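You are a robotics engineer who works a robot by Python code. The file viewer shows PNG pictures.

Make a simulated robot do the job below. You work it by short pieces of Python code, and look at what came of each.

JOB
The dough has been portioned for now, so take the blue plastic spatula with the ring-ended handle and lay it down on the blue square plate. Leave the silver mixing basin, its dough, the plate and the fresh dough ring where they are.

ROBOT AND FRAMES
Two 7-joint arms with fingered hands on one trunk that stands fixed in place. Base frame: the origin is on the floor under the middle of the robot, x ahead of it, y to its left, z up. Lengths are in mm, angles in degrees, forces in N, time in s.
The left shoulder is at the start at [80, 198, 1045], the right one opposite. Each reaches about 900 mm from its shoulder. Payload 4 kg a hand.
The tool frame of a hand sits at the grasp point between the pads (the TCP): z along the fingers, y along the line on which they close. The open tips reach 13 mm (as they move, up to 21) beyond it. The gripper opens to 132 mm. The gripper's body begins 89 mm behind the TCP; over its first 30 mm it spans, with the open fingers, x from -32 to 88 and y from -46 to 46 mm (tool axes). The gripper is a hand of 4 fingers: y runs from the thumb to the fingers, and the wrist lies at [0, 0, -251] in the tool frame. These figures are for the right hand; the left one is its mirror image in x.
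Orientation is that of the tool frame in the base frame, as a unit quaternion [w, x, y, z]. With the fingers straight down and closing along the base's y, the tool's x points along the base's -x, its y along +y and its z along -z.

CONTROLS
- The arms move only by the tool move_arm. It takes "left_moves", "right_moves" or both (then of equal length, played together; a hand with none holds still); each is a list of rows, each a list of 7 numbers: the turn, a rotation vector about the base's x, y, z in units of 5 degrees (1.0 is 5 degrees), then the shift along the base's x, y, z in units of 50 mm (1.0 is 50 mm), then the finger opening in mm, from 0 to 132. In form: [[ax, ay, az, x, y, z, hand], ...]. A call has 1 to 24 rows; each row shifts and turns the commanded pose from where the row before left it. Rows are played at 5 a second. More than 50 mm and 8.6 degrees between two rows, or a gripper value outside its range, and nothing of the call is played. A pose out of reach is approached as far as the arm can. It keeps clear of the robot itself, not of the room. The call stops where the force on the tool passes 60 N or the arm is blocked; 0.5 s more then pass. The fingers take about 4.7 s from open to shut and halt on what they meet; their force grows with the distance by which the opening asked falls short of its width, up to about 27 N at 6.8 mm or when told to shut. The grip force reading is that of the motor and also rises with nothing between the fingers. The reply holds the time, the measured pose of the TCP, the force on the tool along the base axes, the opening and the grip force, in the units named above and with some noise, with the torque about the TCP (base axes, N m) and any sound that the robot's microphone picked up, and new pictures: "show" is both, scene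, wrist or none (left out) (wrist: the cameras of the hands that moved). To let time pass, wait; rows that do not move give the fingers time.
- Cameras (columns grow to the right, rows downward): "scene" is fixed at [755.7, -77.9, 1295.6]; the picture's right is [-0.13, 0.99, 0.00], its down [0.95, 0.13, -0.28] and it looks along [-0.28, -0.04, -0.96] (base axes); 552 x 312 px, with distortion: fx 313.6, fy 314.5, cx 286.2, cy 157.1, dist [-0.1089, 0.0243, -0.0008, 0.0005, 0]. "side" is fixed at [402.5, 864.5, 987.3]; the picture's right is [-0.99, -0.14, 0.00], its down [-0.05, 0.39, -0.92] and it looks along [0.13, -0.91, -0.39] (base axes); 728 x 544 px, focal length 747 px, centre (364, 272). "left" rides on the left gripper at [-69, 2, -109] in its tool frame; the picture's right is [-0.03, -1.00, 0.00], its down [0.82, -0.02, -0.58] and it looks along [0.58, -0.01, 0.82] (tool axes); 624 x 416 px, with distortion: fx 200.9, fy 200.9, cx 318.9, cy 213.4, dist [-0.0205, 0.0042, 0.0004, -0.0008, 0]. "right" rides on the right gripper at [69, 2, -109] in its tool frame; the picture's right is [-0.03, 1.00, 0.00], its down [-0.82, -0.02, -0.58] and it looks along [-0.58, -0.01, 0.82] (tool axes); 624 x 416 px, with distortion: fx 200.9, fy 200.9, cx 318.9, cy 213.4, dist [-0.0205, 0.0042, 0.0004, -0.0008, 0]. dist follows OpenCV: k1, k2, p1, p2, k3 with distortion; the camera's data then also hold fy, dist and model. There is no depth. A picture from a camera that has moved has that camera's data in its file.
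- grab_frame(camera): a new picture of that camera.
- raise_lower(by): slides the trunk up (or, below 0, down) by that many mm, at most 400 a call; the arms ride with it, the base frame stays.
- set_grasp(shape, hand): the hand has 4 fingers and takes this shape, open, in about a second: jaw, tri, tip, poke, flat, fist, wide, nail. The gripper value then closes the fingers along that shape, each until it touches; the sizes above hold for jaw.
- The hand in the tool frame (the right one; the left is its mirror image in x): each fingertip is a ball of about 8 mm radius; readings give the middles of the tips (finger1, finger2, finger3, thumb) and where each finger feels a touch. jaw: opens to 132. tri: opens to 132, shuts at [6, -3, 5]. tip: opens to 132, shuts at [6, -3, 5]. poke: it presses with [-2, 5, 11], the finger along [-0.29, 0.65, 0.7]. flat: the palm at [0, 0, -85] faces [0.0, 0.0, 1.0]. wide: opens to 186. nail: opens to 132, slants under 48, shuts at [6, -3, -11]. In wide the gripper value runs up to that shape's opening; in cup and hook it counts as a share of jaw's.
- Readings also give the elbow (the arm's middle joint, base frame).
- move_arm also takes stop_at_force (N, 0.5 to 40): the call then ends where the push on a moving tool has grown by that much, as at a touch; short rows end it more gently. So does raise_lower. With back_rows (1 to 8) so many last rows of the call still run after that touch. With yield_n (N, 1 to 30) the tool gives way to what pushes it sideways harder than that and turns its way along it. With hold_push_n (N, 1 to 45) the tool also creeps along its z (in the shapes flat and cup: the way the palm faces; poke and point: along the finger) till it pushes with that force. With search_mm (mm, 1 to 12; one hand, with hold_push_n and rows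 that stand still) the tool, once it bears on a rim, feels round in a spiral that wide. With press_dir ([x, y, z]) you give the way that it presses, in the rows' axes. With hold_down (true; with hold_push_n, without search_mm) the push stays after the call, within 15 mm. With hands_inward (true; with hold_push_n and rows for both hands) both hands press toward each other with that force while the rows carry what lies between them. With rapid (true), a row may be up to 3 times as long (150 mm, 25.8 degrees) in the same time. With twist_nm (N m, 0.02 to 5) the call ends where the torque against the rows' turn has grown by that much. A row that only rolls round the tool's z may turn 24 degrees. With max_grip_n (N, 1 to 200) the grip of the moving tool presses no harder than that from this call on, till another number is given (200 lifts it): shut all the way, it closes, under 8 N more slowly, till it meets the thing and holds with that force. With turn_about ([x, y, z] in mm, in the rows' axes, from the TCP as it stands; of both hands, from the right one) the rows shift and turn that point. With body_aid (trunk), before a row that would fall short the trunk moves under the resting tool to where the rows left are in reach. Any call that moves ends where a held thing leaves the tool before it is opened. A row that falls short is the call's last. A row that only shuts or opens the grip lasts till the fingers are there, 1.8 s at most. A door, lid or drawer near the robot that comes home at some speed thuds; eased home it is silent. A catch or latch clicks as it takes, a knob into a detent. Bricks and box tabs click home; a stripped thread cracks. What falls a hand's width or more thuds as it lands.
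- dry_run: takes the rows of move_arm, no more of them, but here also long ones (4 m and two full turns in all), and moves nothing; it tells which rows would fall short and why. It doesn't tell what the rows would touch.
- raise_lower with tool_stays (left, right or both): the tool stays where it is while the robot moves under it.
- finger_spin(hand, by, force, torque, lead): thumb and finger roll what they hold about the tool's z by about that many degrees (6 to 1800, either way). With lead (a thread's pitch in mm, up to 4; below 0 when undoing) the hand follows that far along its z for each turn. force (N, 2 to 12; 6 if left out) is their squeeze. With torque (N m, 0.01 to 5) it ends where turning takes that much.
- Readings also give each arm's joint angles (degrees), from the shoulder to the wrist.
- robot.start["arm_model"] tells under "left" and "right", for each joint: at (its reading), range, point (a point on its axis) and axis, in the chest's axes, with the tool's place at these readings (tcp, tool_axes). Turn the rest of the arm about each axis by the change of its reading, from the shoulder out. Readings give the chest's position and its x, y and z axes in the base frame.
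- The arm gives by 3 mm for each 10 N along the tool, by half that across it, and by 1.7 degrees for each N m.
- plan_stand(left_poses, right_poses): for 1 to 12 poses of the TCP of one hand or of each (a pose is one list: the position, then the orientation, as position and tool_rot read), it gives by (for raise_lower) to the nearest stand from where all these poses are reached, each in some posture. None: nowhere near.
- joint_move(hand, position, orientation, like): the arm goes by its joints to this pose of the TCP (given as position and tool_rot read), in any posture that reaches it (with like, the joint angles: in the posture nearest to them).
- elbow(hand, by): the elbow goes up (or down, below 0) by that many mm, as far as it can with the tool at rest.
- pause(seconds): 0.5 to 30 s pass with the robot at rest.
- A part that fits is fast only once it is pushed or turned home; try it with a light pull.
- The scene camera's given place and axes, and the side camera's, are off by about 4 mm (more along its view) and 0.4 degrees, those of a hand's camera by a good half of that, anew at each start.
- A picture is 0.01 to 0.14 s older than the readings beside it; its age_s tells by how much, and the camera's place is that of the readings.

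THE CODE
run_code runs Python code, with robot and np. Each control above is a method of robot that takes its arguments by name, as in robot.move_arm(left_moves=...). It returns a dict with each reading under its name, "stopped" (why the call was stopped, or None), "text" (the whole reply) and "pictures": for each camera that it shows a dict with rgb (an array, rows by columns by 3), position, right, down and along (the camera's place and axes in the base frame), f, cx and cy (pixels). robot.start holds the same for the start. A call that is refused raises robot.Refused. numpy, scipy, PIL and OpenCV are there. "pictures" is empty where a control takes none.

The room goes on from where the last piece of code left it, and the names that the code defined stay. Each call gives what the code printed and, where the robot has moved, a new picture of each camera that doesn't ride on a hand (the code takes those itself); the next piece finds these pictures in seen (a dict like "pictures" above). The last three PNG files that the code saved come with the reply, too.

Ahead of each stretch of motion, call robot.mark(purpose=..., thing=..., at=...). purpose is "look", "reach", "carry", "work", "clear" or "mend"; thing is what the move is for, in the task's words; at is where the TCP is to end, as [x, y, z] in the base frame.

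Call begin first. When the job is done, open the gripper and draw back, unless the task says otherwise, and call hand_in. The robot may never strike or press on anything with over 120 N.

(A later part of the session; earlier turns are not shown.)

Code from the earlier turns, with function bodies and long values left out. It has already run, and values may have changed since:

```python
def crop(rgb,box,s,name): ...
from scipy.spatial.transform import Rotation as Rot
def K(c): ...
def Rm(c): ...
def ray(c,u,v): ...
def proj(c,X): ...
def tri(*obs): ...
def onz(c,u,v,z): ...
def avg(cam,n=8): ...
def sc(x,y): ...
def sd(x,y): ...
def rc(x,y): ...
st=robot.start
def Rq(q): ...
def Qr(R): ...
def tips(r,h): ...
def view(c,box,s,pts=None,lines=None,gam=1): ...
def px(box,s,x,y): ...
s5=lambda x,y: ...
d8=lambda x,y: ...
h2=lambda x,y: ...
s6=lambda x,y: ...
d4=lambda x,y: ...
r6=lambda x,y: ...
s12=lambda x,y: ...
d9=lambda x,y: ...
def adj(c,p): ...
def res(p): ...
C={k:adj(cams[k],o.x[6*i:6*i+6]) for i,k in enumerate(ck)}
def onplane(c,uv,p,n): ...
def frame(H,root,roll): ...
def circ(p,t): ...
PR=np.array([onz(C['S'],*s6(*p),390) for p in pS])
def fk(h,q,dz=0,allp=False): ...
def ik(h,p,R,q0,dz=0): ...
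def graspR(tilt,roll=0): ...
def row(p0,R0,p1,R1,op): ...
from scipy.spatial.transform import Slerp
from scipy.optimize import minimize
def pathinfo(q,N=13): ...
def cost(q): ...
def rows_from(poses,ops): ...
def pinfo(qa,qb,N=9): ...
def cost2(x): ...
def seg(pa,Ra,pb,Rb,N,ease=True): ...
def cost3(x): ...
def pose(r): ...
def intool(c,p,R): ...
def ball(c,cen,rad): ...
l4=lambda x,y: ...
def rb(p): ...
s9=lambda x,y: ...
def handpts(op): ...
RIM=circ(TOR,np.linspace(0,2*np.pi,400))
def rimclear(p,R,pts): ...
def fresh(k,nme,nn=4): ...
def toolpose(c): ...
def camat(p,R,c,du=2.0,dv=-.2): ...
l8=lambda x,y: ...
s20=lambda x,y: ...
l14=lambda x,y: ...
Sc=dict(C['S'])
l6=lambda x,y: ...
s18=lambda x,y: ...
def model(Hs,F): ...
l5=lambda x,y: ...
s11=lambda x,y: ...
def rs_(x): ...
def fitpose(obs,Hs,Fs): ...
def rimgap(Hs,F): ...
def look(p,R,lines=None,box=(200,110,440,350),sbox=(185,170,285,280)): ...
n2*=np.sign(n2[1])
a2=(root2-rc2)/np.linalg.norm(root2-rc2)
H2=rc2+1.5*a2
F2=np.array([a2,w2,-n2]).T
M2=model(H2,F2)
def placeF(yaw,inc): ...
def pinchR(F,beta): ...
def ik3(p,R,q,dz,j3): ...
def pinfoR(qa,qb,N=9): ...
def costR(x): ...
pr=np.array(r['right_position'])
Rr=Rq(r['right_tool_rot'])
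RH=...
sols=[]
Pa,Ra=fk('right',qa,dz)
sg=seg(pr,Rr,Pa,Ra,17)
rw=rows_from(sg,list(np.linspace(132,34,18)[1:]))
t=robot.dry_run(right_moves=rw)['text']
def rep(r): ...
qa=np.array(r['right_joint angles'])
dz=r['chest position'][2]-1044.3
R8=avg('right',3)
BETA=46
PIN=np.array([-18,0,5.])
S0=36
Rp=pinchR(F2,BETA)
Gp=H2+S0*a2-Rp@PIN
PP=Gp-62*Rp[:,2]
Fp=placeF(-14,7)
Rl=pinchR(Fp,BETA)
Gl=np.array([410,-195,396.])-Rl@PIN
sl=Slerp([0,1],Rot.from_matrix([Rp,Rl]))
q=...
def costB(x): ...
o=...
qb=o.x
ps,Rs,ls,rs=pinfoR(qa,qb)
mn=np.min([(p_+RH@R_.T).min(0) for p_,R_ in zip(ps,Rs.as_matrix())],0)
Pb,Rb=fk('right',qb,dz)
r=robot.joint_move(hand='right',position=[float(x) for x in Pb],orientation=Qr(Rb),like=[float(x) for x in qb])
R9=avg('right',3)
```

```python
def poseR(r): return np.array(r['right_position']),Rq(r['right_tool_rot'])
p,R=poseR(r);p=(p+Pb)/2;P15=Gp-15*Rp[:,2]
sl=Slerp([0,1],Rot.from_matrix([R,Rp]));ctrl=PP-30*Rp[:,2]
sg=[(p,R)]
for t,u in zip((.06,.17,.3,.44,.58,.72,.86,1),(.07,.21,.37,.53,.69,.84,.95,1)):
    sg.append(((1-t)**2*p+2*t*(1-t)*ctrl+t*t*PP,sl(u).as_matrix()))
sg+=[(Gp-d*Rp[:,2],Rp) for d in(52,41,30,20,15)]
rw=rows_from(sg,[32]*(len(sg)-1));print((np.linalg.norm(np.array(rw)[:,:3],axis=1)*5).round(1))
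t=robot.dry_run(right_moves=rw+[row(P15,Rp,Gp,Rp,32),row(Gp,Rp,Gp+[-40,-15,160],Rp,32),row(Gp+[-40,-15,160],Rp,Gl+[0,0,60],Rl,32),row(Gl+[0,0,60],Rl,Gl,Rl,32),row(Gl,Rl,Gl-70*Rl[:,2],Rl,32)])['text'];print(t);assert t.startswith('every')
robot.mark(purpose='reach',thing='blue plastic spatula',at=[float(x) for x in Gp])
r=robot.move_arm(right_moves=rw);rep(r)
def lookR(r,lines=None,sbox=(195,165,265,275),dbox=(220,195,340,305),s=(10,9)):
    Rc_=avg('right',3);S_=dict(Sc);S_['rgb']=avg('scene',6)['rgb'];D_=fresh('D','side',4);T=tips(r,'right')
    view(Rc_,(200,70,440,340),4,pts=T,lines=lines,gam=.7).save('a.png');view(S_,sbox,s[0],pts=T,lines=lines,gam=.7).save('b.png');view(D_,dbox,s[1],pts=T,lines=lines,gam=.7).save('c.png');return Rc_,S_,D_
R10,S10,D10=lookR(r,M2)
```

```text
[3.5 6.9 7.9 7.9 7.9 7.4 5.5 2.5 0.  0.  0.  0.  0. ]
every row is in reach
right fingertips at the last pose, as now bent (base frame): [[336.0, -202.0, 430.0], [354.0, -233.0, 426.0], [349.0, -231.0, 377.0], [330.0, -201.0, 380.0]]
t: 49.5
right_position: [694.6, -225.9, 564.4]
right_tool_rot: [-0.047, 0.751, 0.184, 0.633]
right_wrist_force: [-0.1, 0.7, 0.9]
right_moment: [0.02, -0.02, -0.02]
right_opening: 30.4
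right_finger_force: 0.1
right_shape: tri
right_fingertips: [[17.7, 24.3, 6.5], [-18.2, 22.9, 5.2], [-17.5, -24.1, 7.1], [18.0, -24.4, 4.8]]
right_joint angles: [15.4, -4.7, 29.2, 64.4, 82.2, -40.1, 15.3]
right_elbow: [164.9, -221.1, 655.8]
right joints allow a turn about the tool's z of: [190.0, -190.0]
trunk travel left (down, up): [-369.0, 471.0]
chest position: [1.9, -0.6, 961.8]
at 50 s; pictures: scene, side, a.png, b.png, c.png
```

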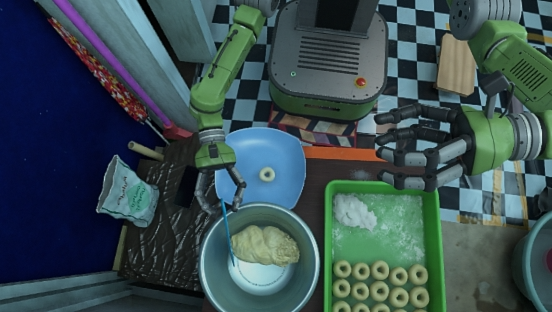

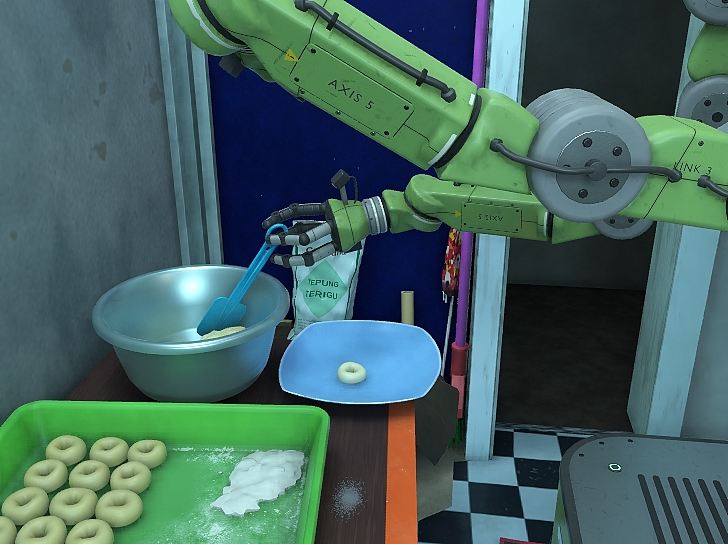

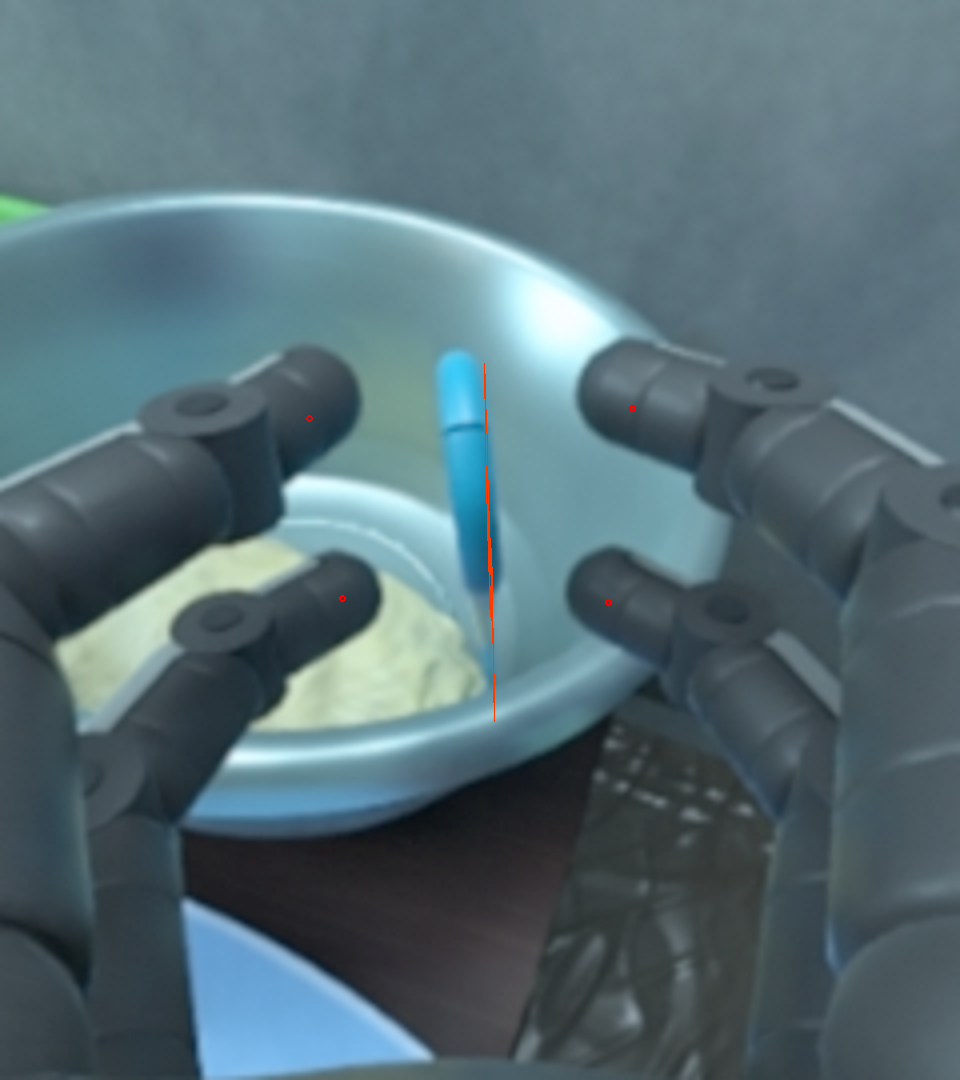

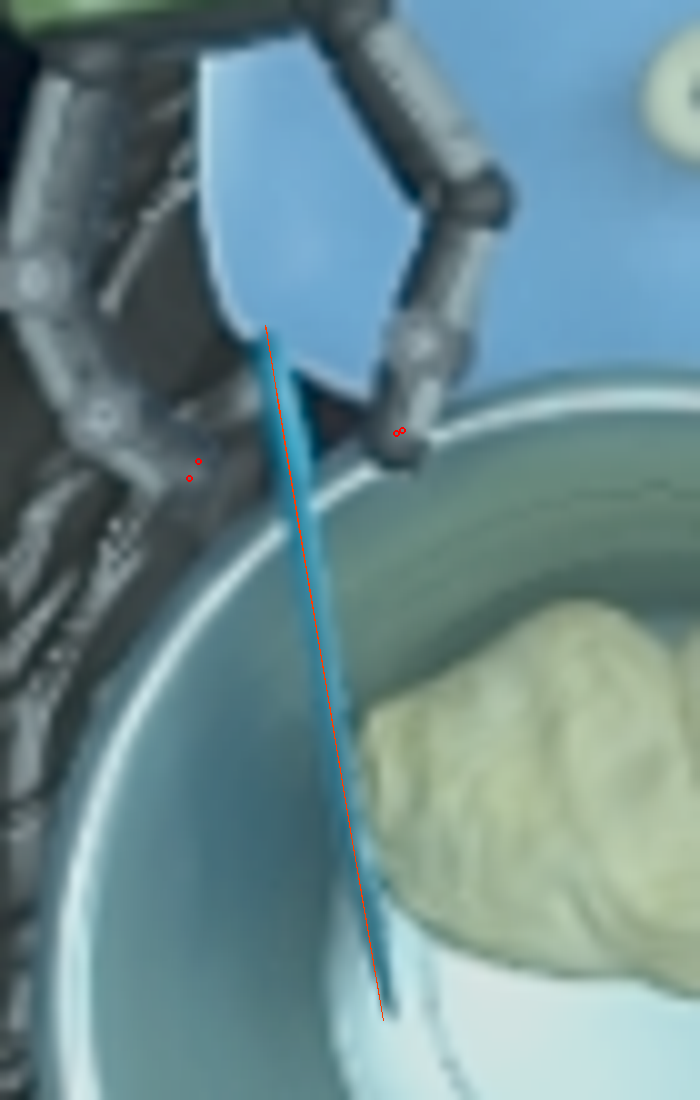

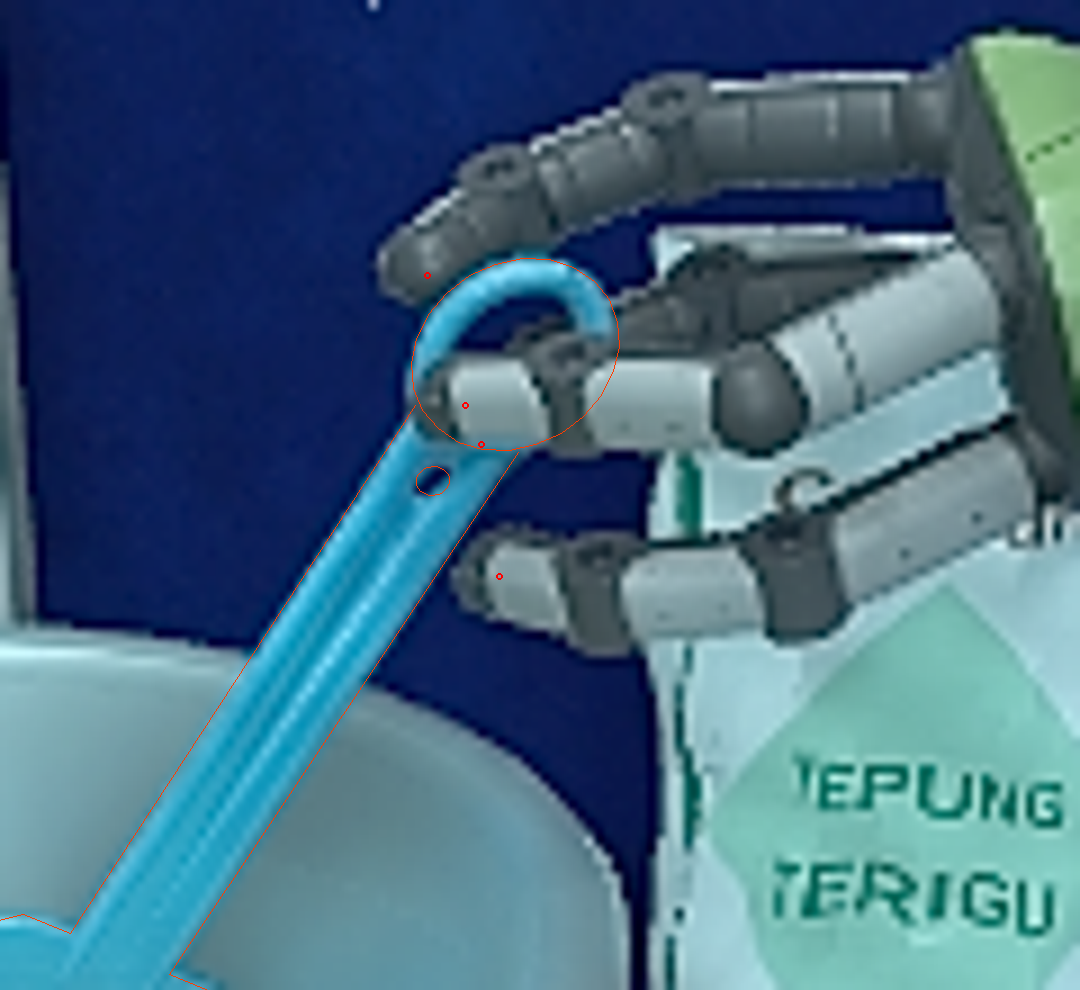

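```python
m=(onplane(C['D'],px((220,195),9,480,506),H2,n2)-H2)@F2;print('seen',m,'by readings',(tips(r,'right')[1:3].mean(0)-H2)@F2)
m=.7*m+.3*(tips(r,'right')[1:3].mean(0)-H2)@F2
d=F2@np.array([S0+1-m[0],0-m[1],0])+.4*n2;print(d,Rp.T@d)
Gp=P15+d
robot.mark(purpose='reach',thing='blue plastic spatula',at=[float(x) for x in Gp])
r=robot.move_arm(right_moves=rows_from(seg(P15,Rp,Gp,Rp,3),[32,26,20])+[[0,0,0,0,0,0,0]]*3,max_grip_n=24);rep(r)
R11,S11,D11=lookR(r,M2)
```

```text
seen [ 27.729 -10.238  -0.   ] by readings [ 26.098 -11.04   -2.806]
[13.272  4.7   -2.644] [ 0.258 -0.4   14.318]
t: 52.5
right_position: [709.9, -222.0, 561.9]
right_tool_rot: [-0.046, 0.751, 0.184, 0.633]
right_wrist_force: [0.8, 0.9, -0.4]
right_mean force: [0.28, 0.14, -0.34]
right_moment: [0.0, -0.02, 0.02]
right_opening: 0.0
right_finger_force: 2.9
right_shape: tri
right_fingertips: [[18.1, 8.6, 5.5], [-18.1, 8.3, 5.3], [-18.2, -5.1, 5.1], [17.8, -4.6, 6.3]]
right_joint angles: [14.2, -1.6, 27.7, 61.9, 82.4, -38.5, 14.0]
right_elbow: [181.6, -224.1, 657.9]
right joints allow a turn about the tool's z of: [190.0, -190.0]
trunk travel left (down, up): [-371.0, 469.0]
chest position: [2.0, -0.6, 961.8]
at 53 s; pictures: scene, side, a.png, b.png, c.png
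```

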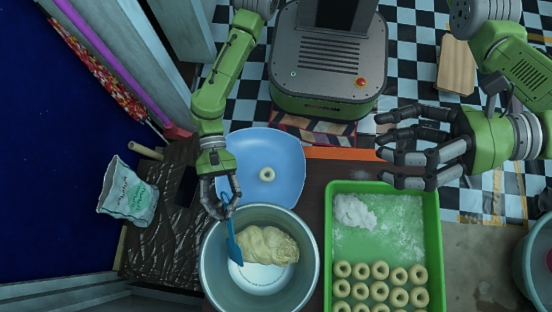

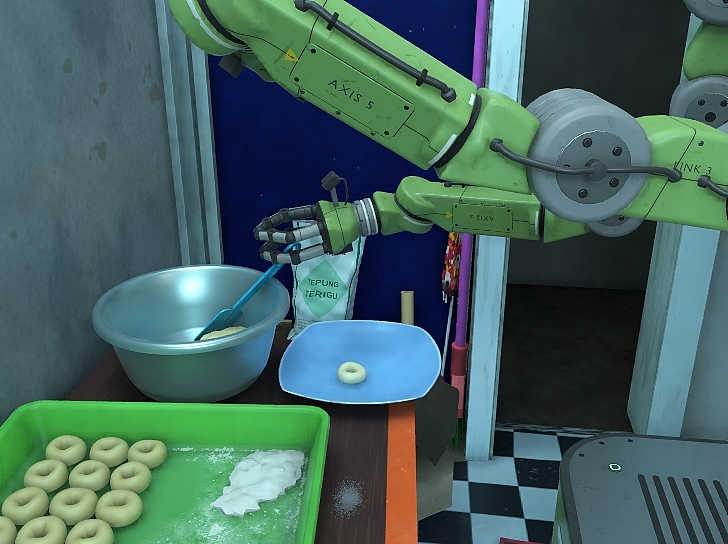

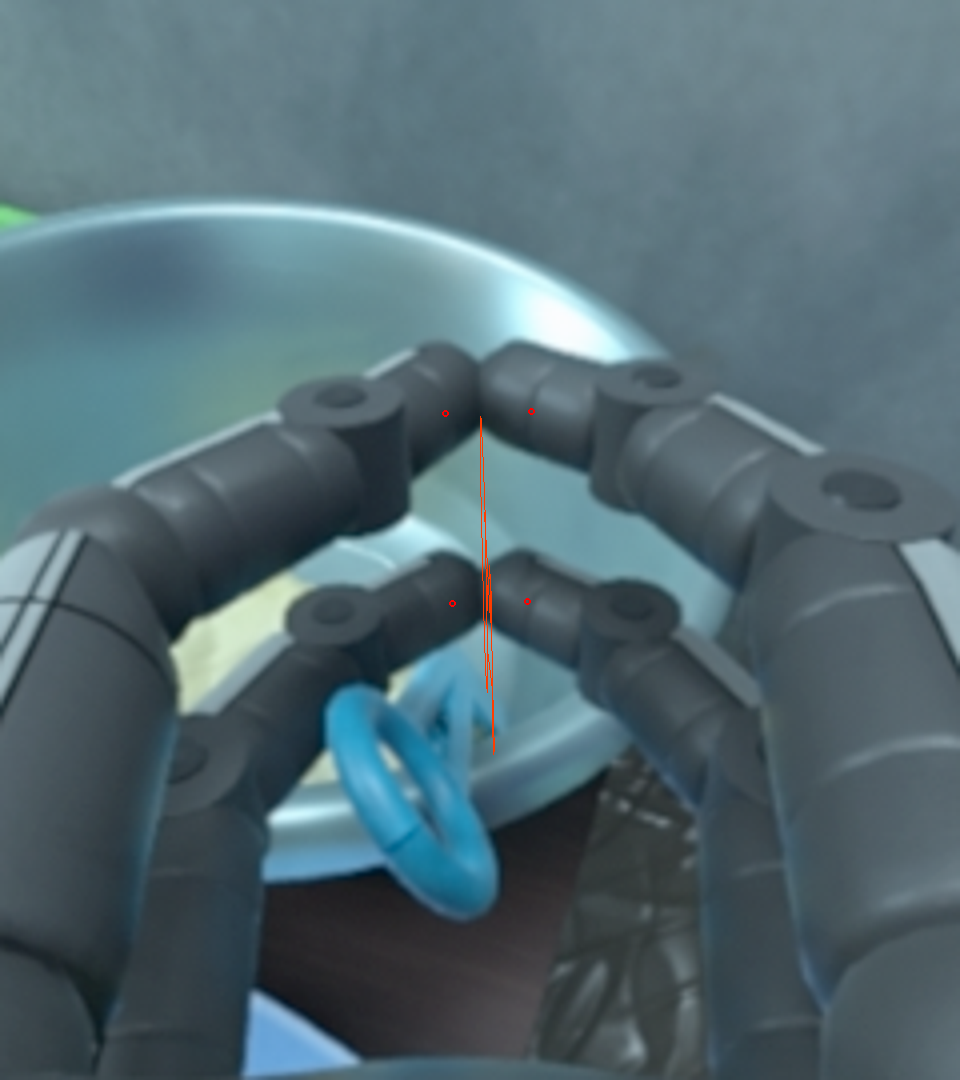

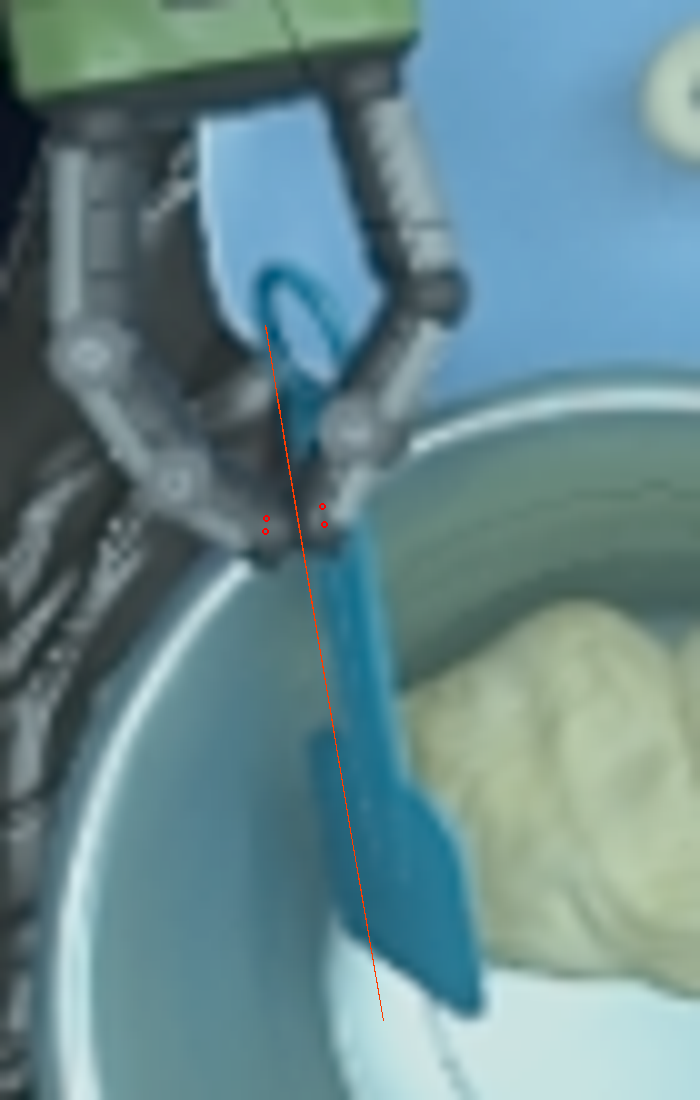

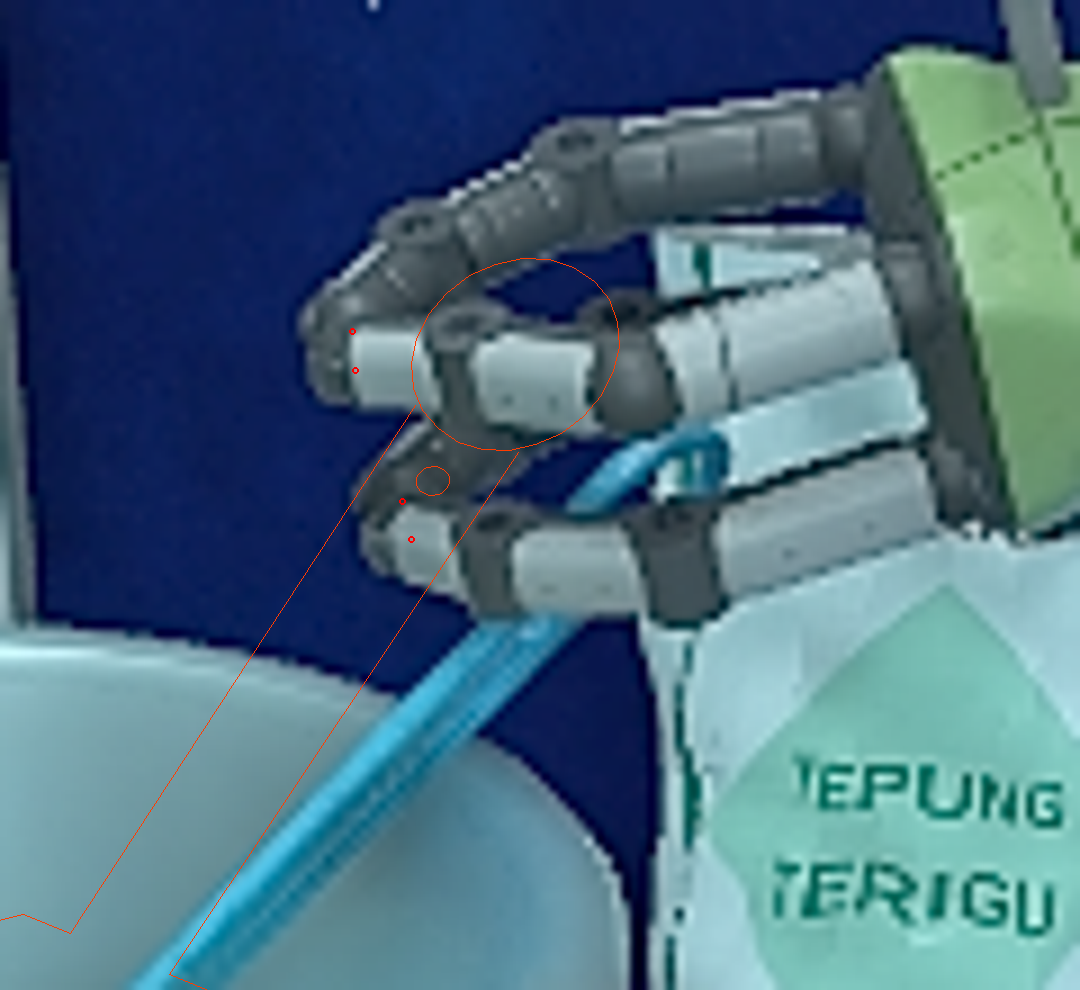

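```python
view(D11,(185,225,315,350),9,gam=.8).save('c.png');view(S11,(205,185,260,275),13,gam=.8).save('b.png')
L11=avg('left',4);print(proj(L11,np.array([[670,-230,545],[820,-200,400]])))
view(L11,(230,180,430,400),5,gam=.8).save('a.png')
```

```text
[[364.517 201.167]
 [342.996 247.04 ]]
at 53 s; pictures: c.png, b.png, a.png
```

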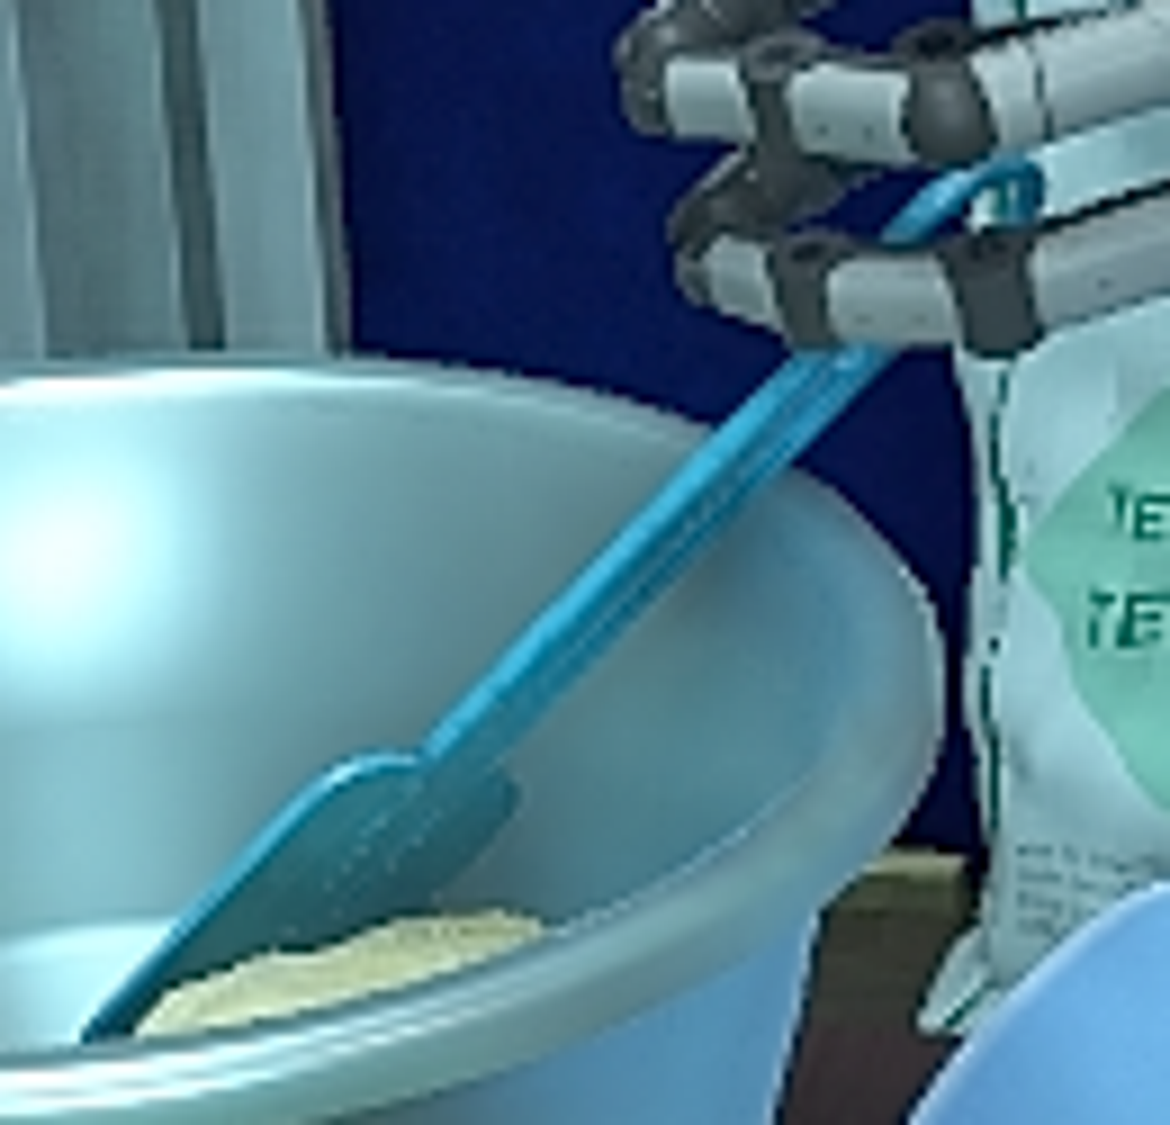

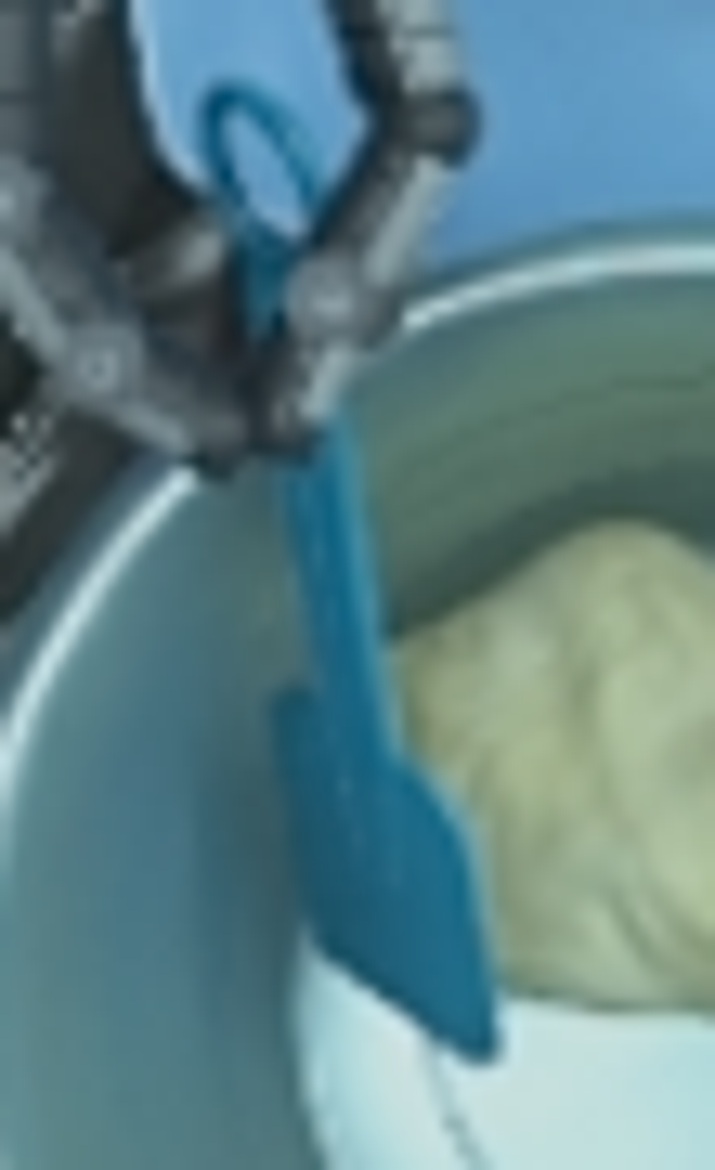

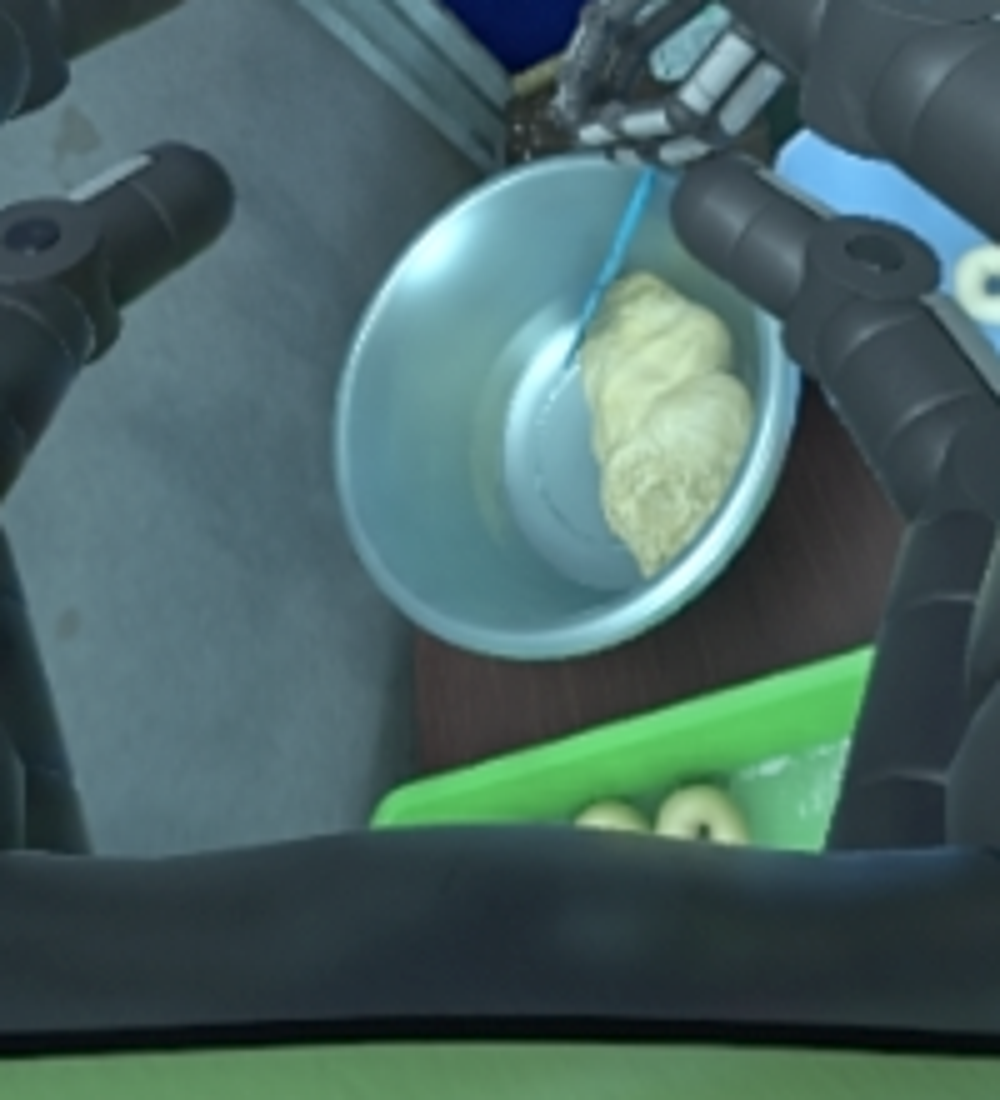

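```python
s13=lambda x,y:px((205,185),13,x,y);l5b=lambda x,y:px((230,180),5,x,y);d9b=lambda x,y:px((185,225),9,x,y);r4=lambda x,y:px((200,70),4,x,y)
MR0=intool(st['pictures']['right'],np.array(st['right_position']),Rq(st['right_tool_rot']));print(MR0['position'])
def camR(p,R,c):
    c=dict(c); c['position']=p+R@np.array([68,2.2,-110.])
    for k in('right','down','along'): c[k]=R@MR0[k]
    c['cy']=213.4-1.5;return c
pc,Rcur=poseR(r);print(pc,Gp);pc=(pc+Gp)/2;R11c=camR(pc,Rp,R11)
o1,d1=ray(L11,*l5b(650,170));_,d2=ray(L11,*l5b(603,282));n3=np.cross(d1,d2);n3/=np.linalg.norm(n3);n3*=np.sign(n3[1]);print(n3)
print('ring',tri((Sc,*s13(265,170)),(R11c,*r4(412,785))),onplane(Sc,s13(265,170),o1,n3))
print('root',tri((Sc,*s13(355,725)),(C['D'],*d9b(440,768))),onplane(Sc,s13(355,725),o1,n3))
print('hole',onplane(C['D'],d9b(850,358),o1,n3))
rc3=tri((Sc,*s13(265,170)),(R11c,*r4(412,785)))[0];root3=tri((Sc,*s13(355,725)),(C['D'],*d9b(440,768)))[0]
a3=(root3-rc3)/np.linalg.norm(root3-rc3);n3-=a3*(a3@n3);n3/=np.linalg.norm(n3);w3=np.cross(a3,n3);H3=rc3+2*a3;F3=np.array([a3,w3,-n3]).T
print(H3,np.linalg.norm(root3-rc3),F3.T,'rim gap',rimgap(H3,F3),'tool',Rp.T@(H3-pc))
M3=model(H3,F3)
SP=np.array([[-2+16.8*np.cos(t),14.6*np.sin(t),0,3.7] for t in np.linspace(0,6.28,28)]+[[s,ww,0,3.6] for s in range(16,142,4) for ww in(-7,7)])
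def spclear(p,R,op,Hs,F):
    hp=handpts(op);X=p+hp[:,:3]@R.T;Y=Hs+SP[:,:3]@F.T;d=np.linalg.norm(X[:,None]-Y[None],axis=2)-hp[:,3,None]-SP[None,:,3];i,j=np.unravel_index(d.argmin(),d.shape);return round(float(d.min()),1),hp[i,:3].round(),SP[j,:2].round()
print(spclear(pc,Rp,0,H3,F3))
view(R11c,(200,70,440,340),4,pts=pc+np.array(r['right_fingertips'])@Rp.T,lines=M3,gam=.7).save('a.png');view(S11,(205,185,260,275),11,lines=M3).save('b.png');view(D11,(185,225,315,350),8,lines=M3).save('c.png')
```

```text
[  69.02     2.6   -109.962]
[ 709.9 -222.   561.9] [ 709.63  -222.699  562.6  ]
[-0.683  0.471 -0.558]
ring (array([ 670.196, -229.721,  548.356]), [0.5, 0.5]) [ 669.771 -231.352  542.849]
root (array([ 768.065, -213.917,  442.617]), [0.8, 0.8]) [ 767.404 -215.077  437.185]
hole [ 689.809 -224.102  524.466]
[ 671.547 -229.503  546.897] 144.9442399999189 [[ 0.675  0.109 -0.73 ]
 [ 0.283  0.875  0.393]
 [ 0.681 -0.472  0.56 ]] rim gap 1.1 tool [-21.518  -8.597 -34.793]
(-1.5, array([-18., -28., -20.]), array([ 5., 13.]))
at 53 s; pictures: a.png, b.png, c.png
```

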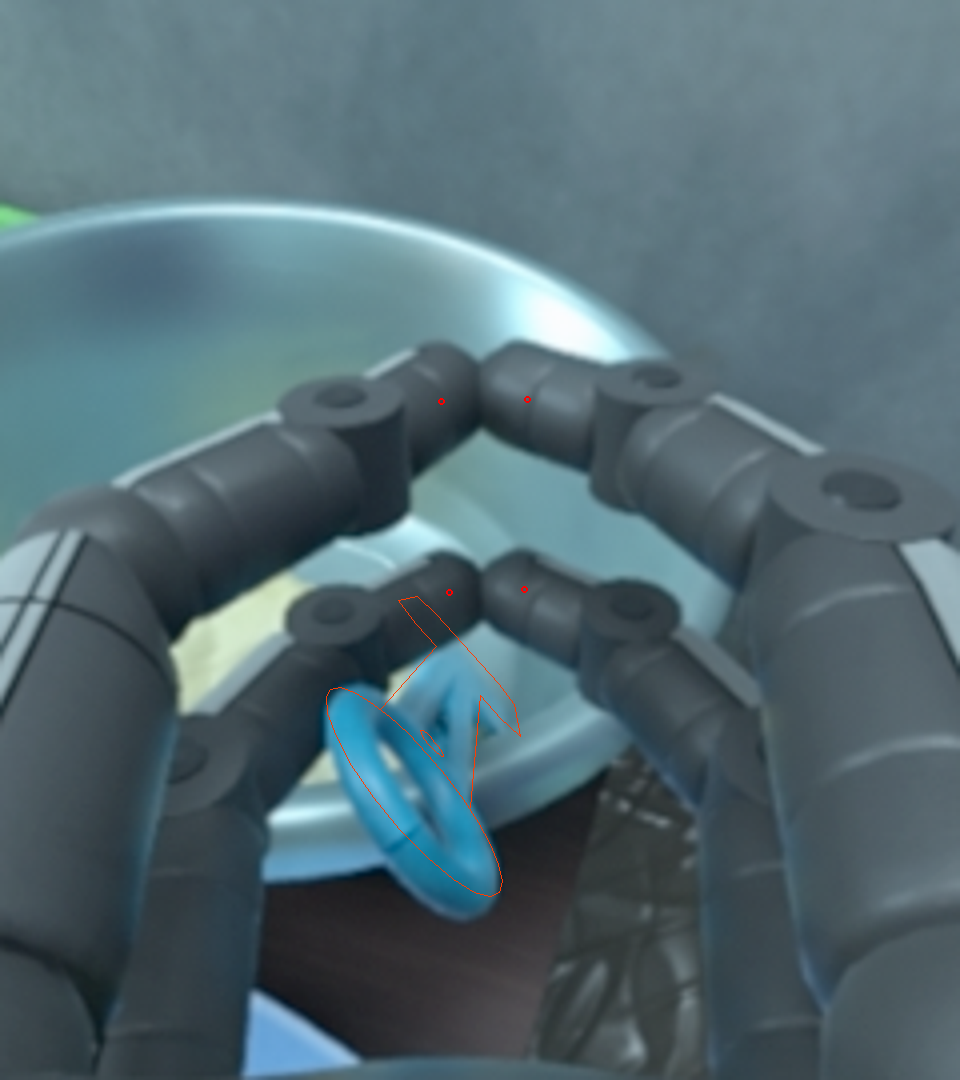

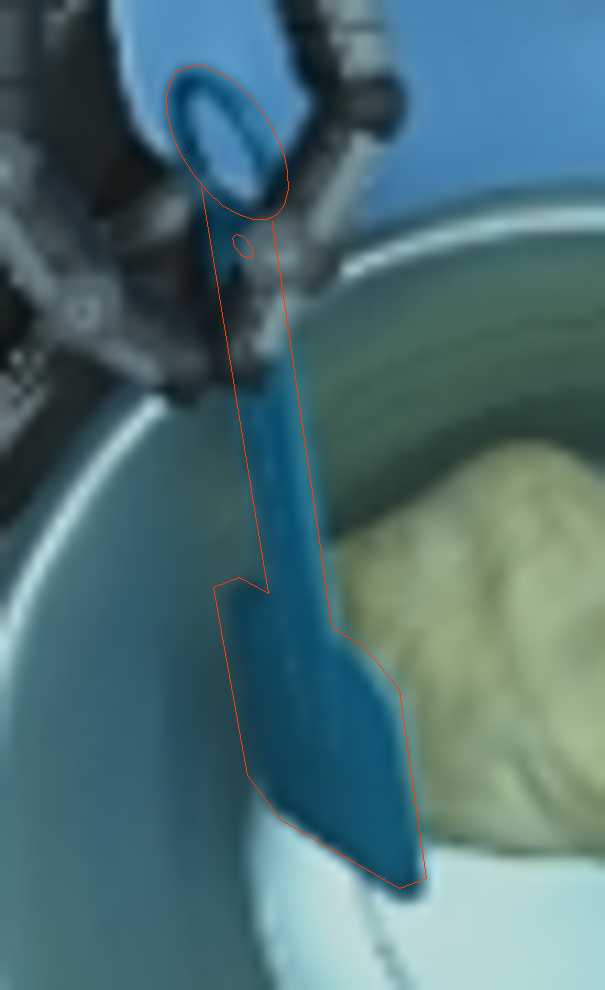

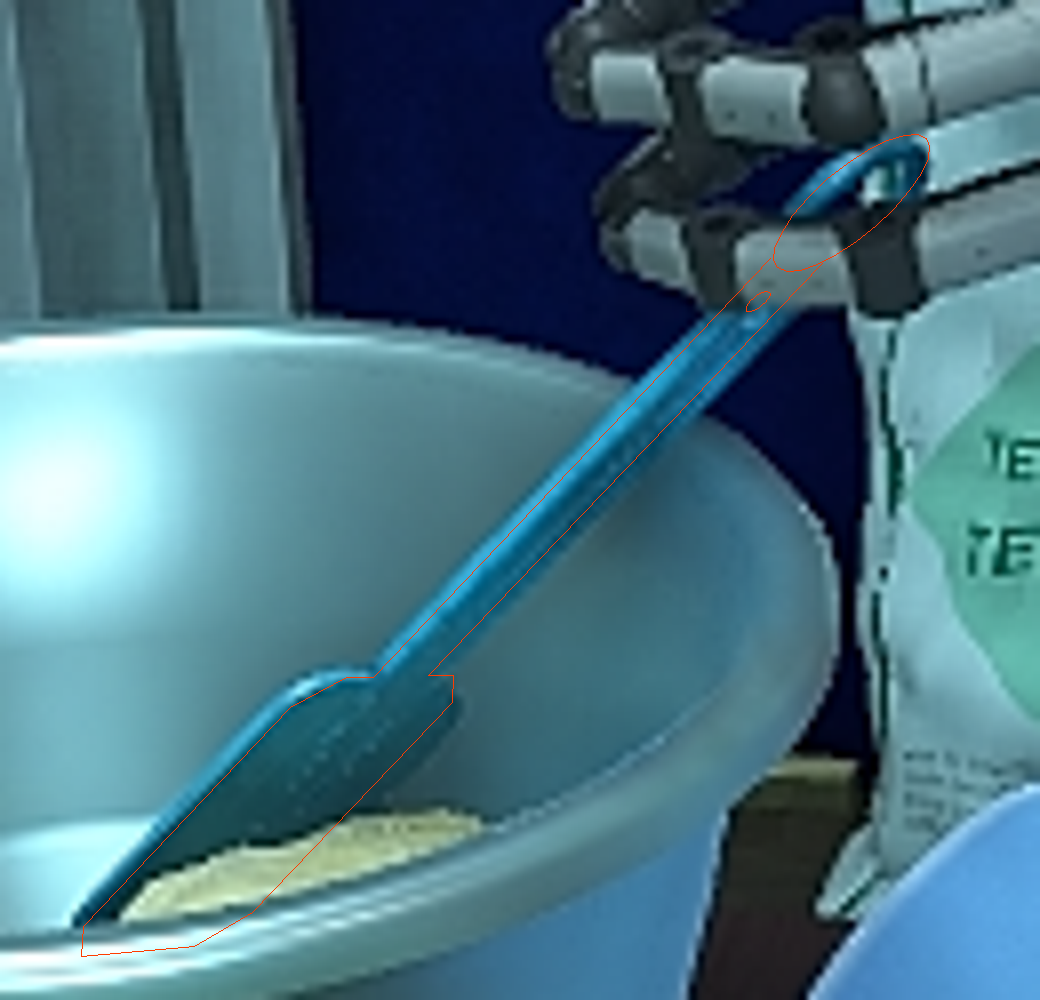

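```python
robot.mark(purpose='mend',thing='blue plastic spatula',at=[float(x) for x in H3-a3])
r=robot.move_arm(right_moves=[[0,0,0,0,0,0,44]]);rep(r)
R12=camR(pc,Rp,avg('right',4));S12=dict(Sc);S12['rgb']=avg('scene',8)['rgb'];D12=fresh('D','side',4)
view(R12,(250,190,370,320),8,lines=M3,gam=.7).save('a.png');view(S12,(205,185,260,275),13,lines=M3).save('b.png');view(D12,(185,225,315,350),9,lines=M3).save('c.png')
```

```text
t: 53.5
right_position: [709.8, -222.1, 561.9]
right_tool_rot: [-0.046, 0.751, 0.184, 0.633]
right_wrist_force: [0.0, -0.1, 0.7]
right_mean force: [-0.14, 0.02, -0.29]
right_moment: [0.0, 0.01, -0.03]
right_opening: 43.8
right_finger_force: 0.0
right_shape: tri
right_fingertips: [[18.2, 29.4, 4.4], [-17.7, 29.4, 5.5], [-18.2, -31.3, 5.3], [18.0, -30.5, 5.8]]
right_joint angles: [14.2, -1.6, 27.7, 61.9, 82.4, -38.5, 14.0]
right_elbow: [181.6, -221.8, 659.0]
right joints allow a turn about the tool's z of: [190.0, -190.0]
trunk travel left (down, up): [-371.0, 469.0]
chest position: [2.0, -0.6, 961.8]
at 54 s; pictures: scene, side, a.png, b.png, c.png
```

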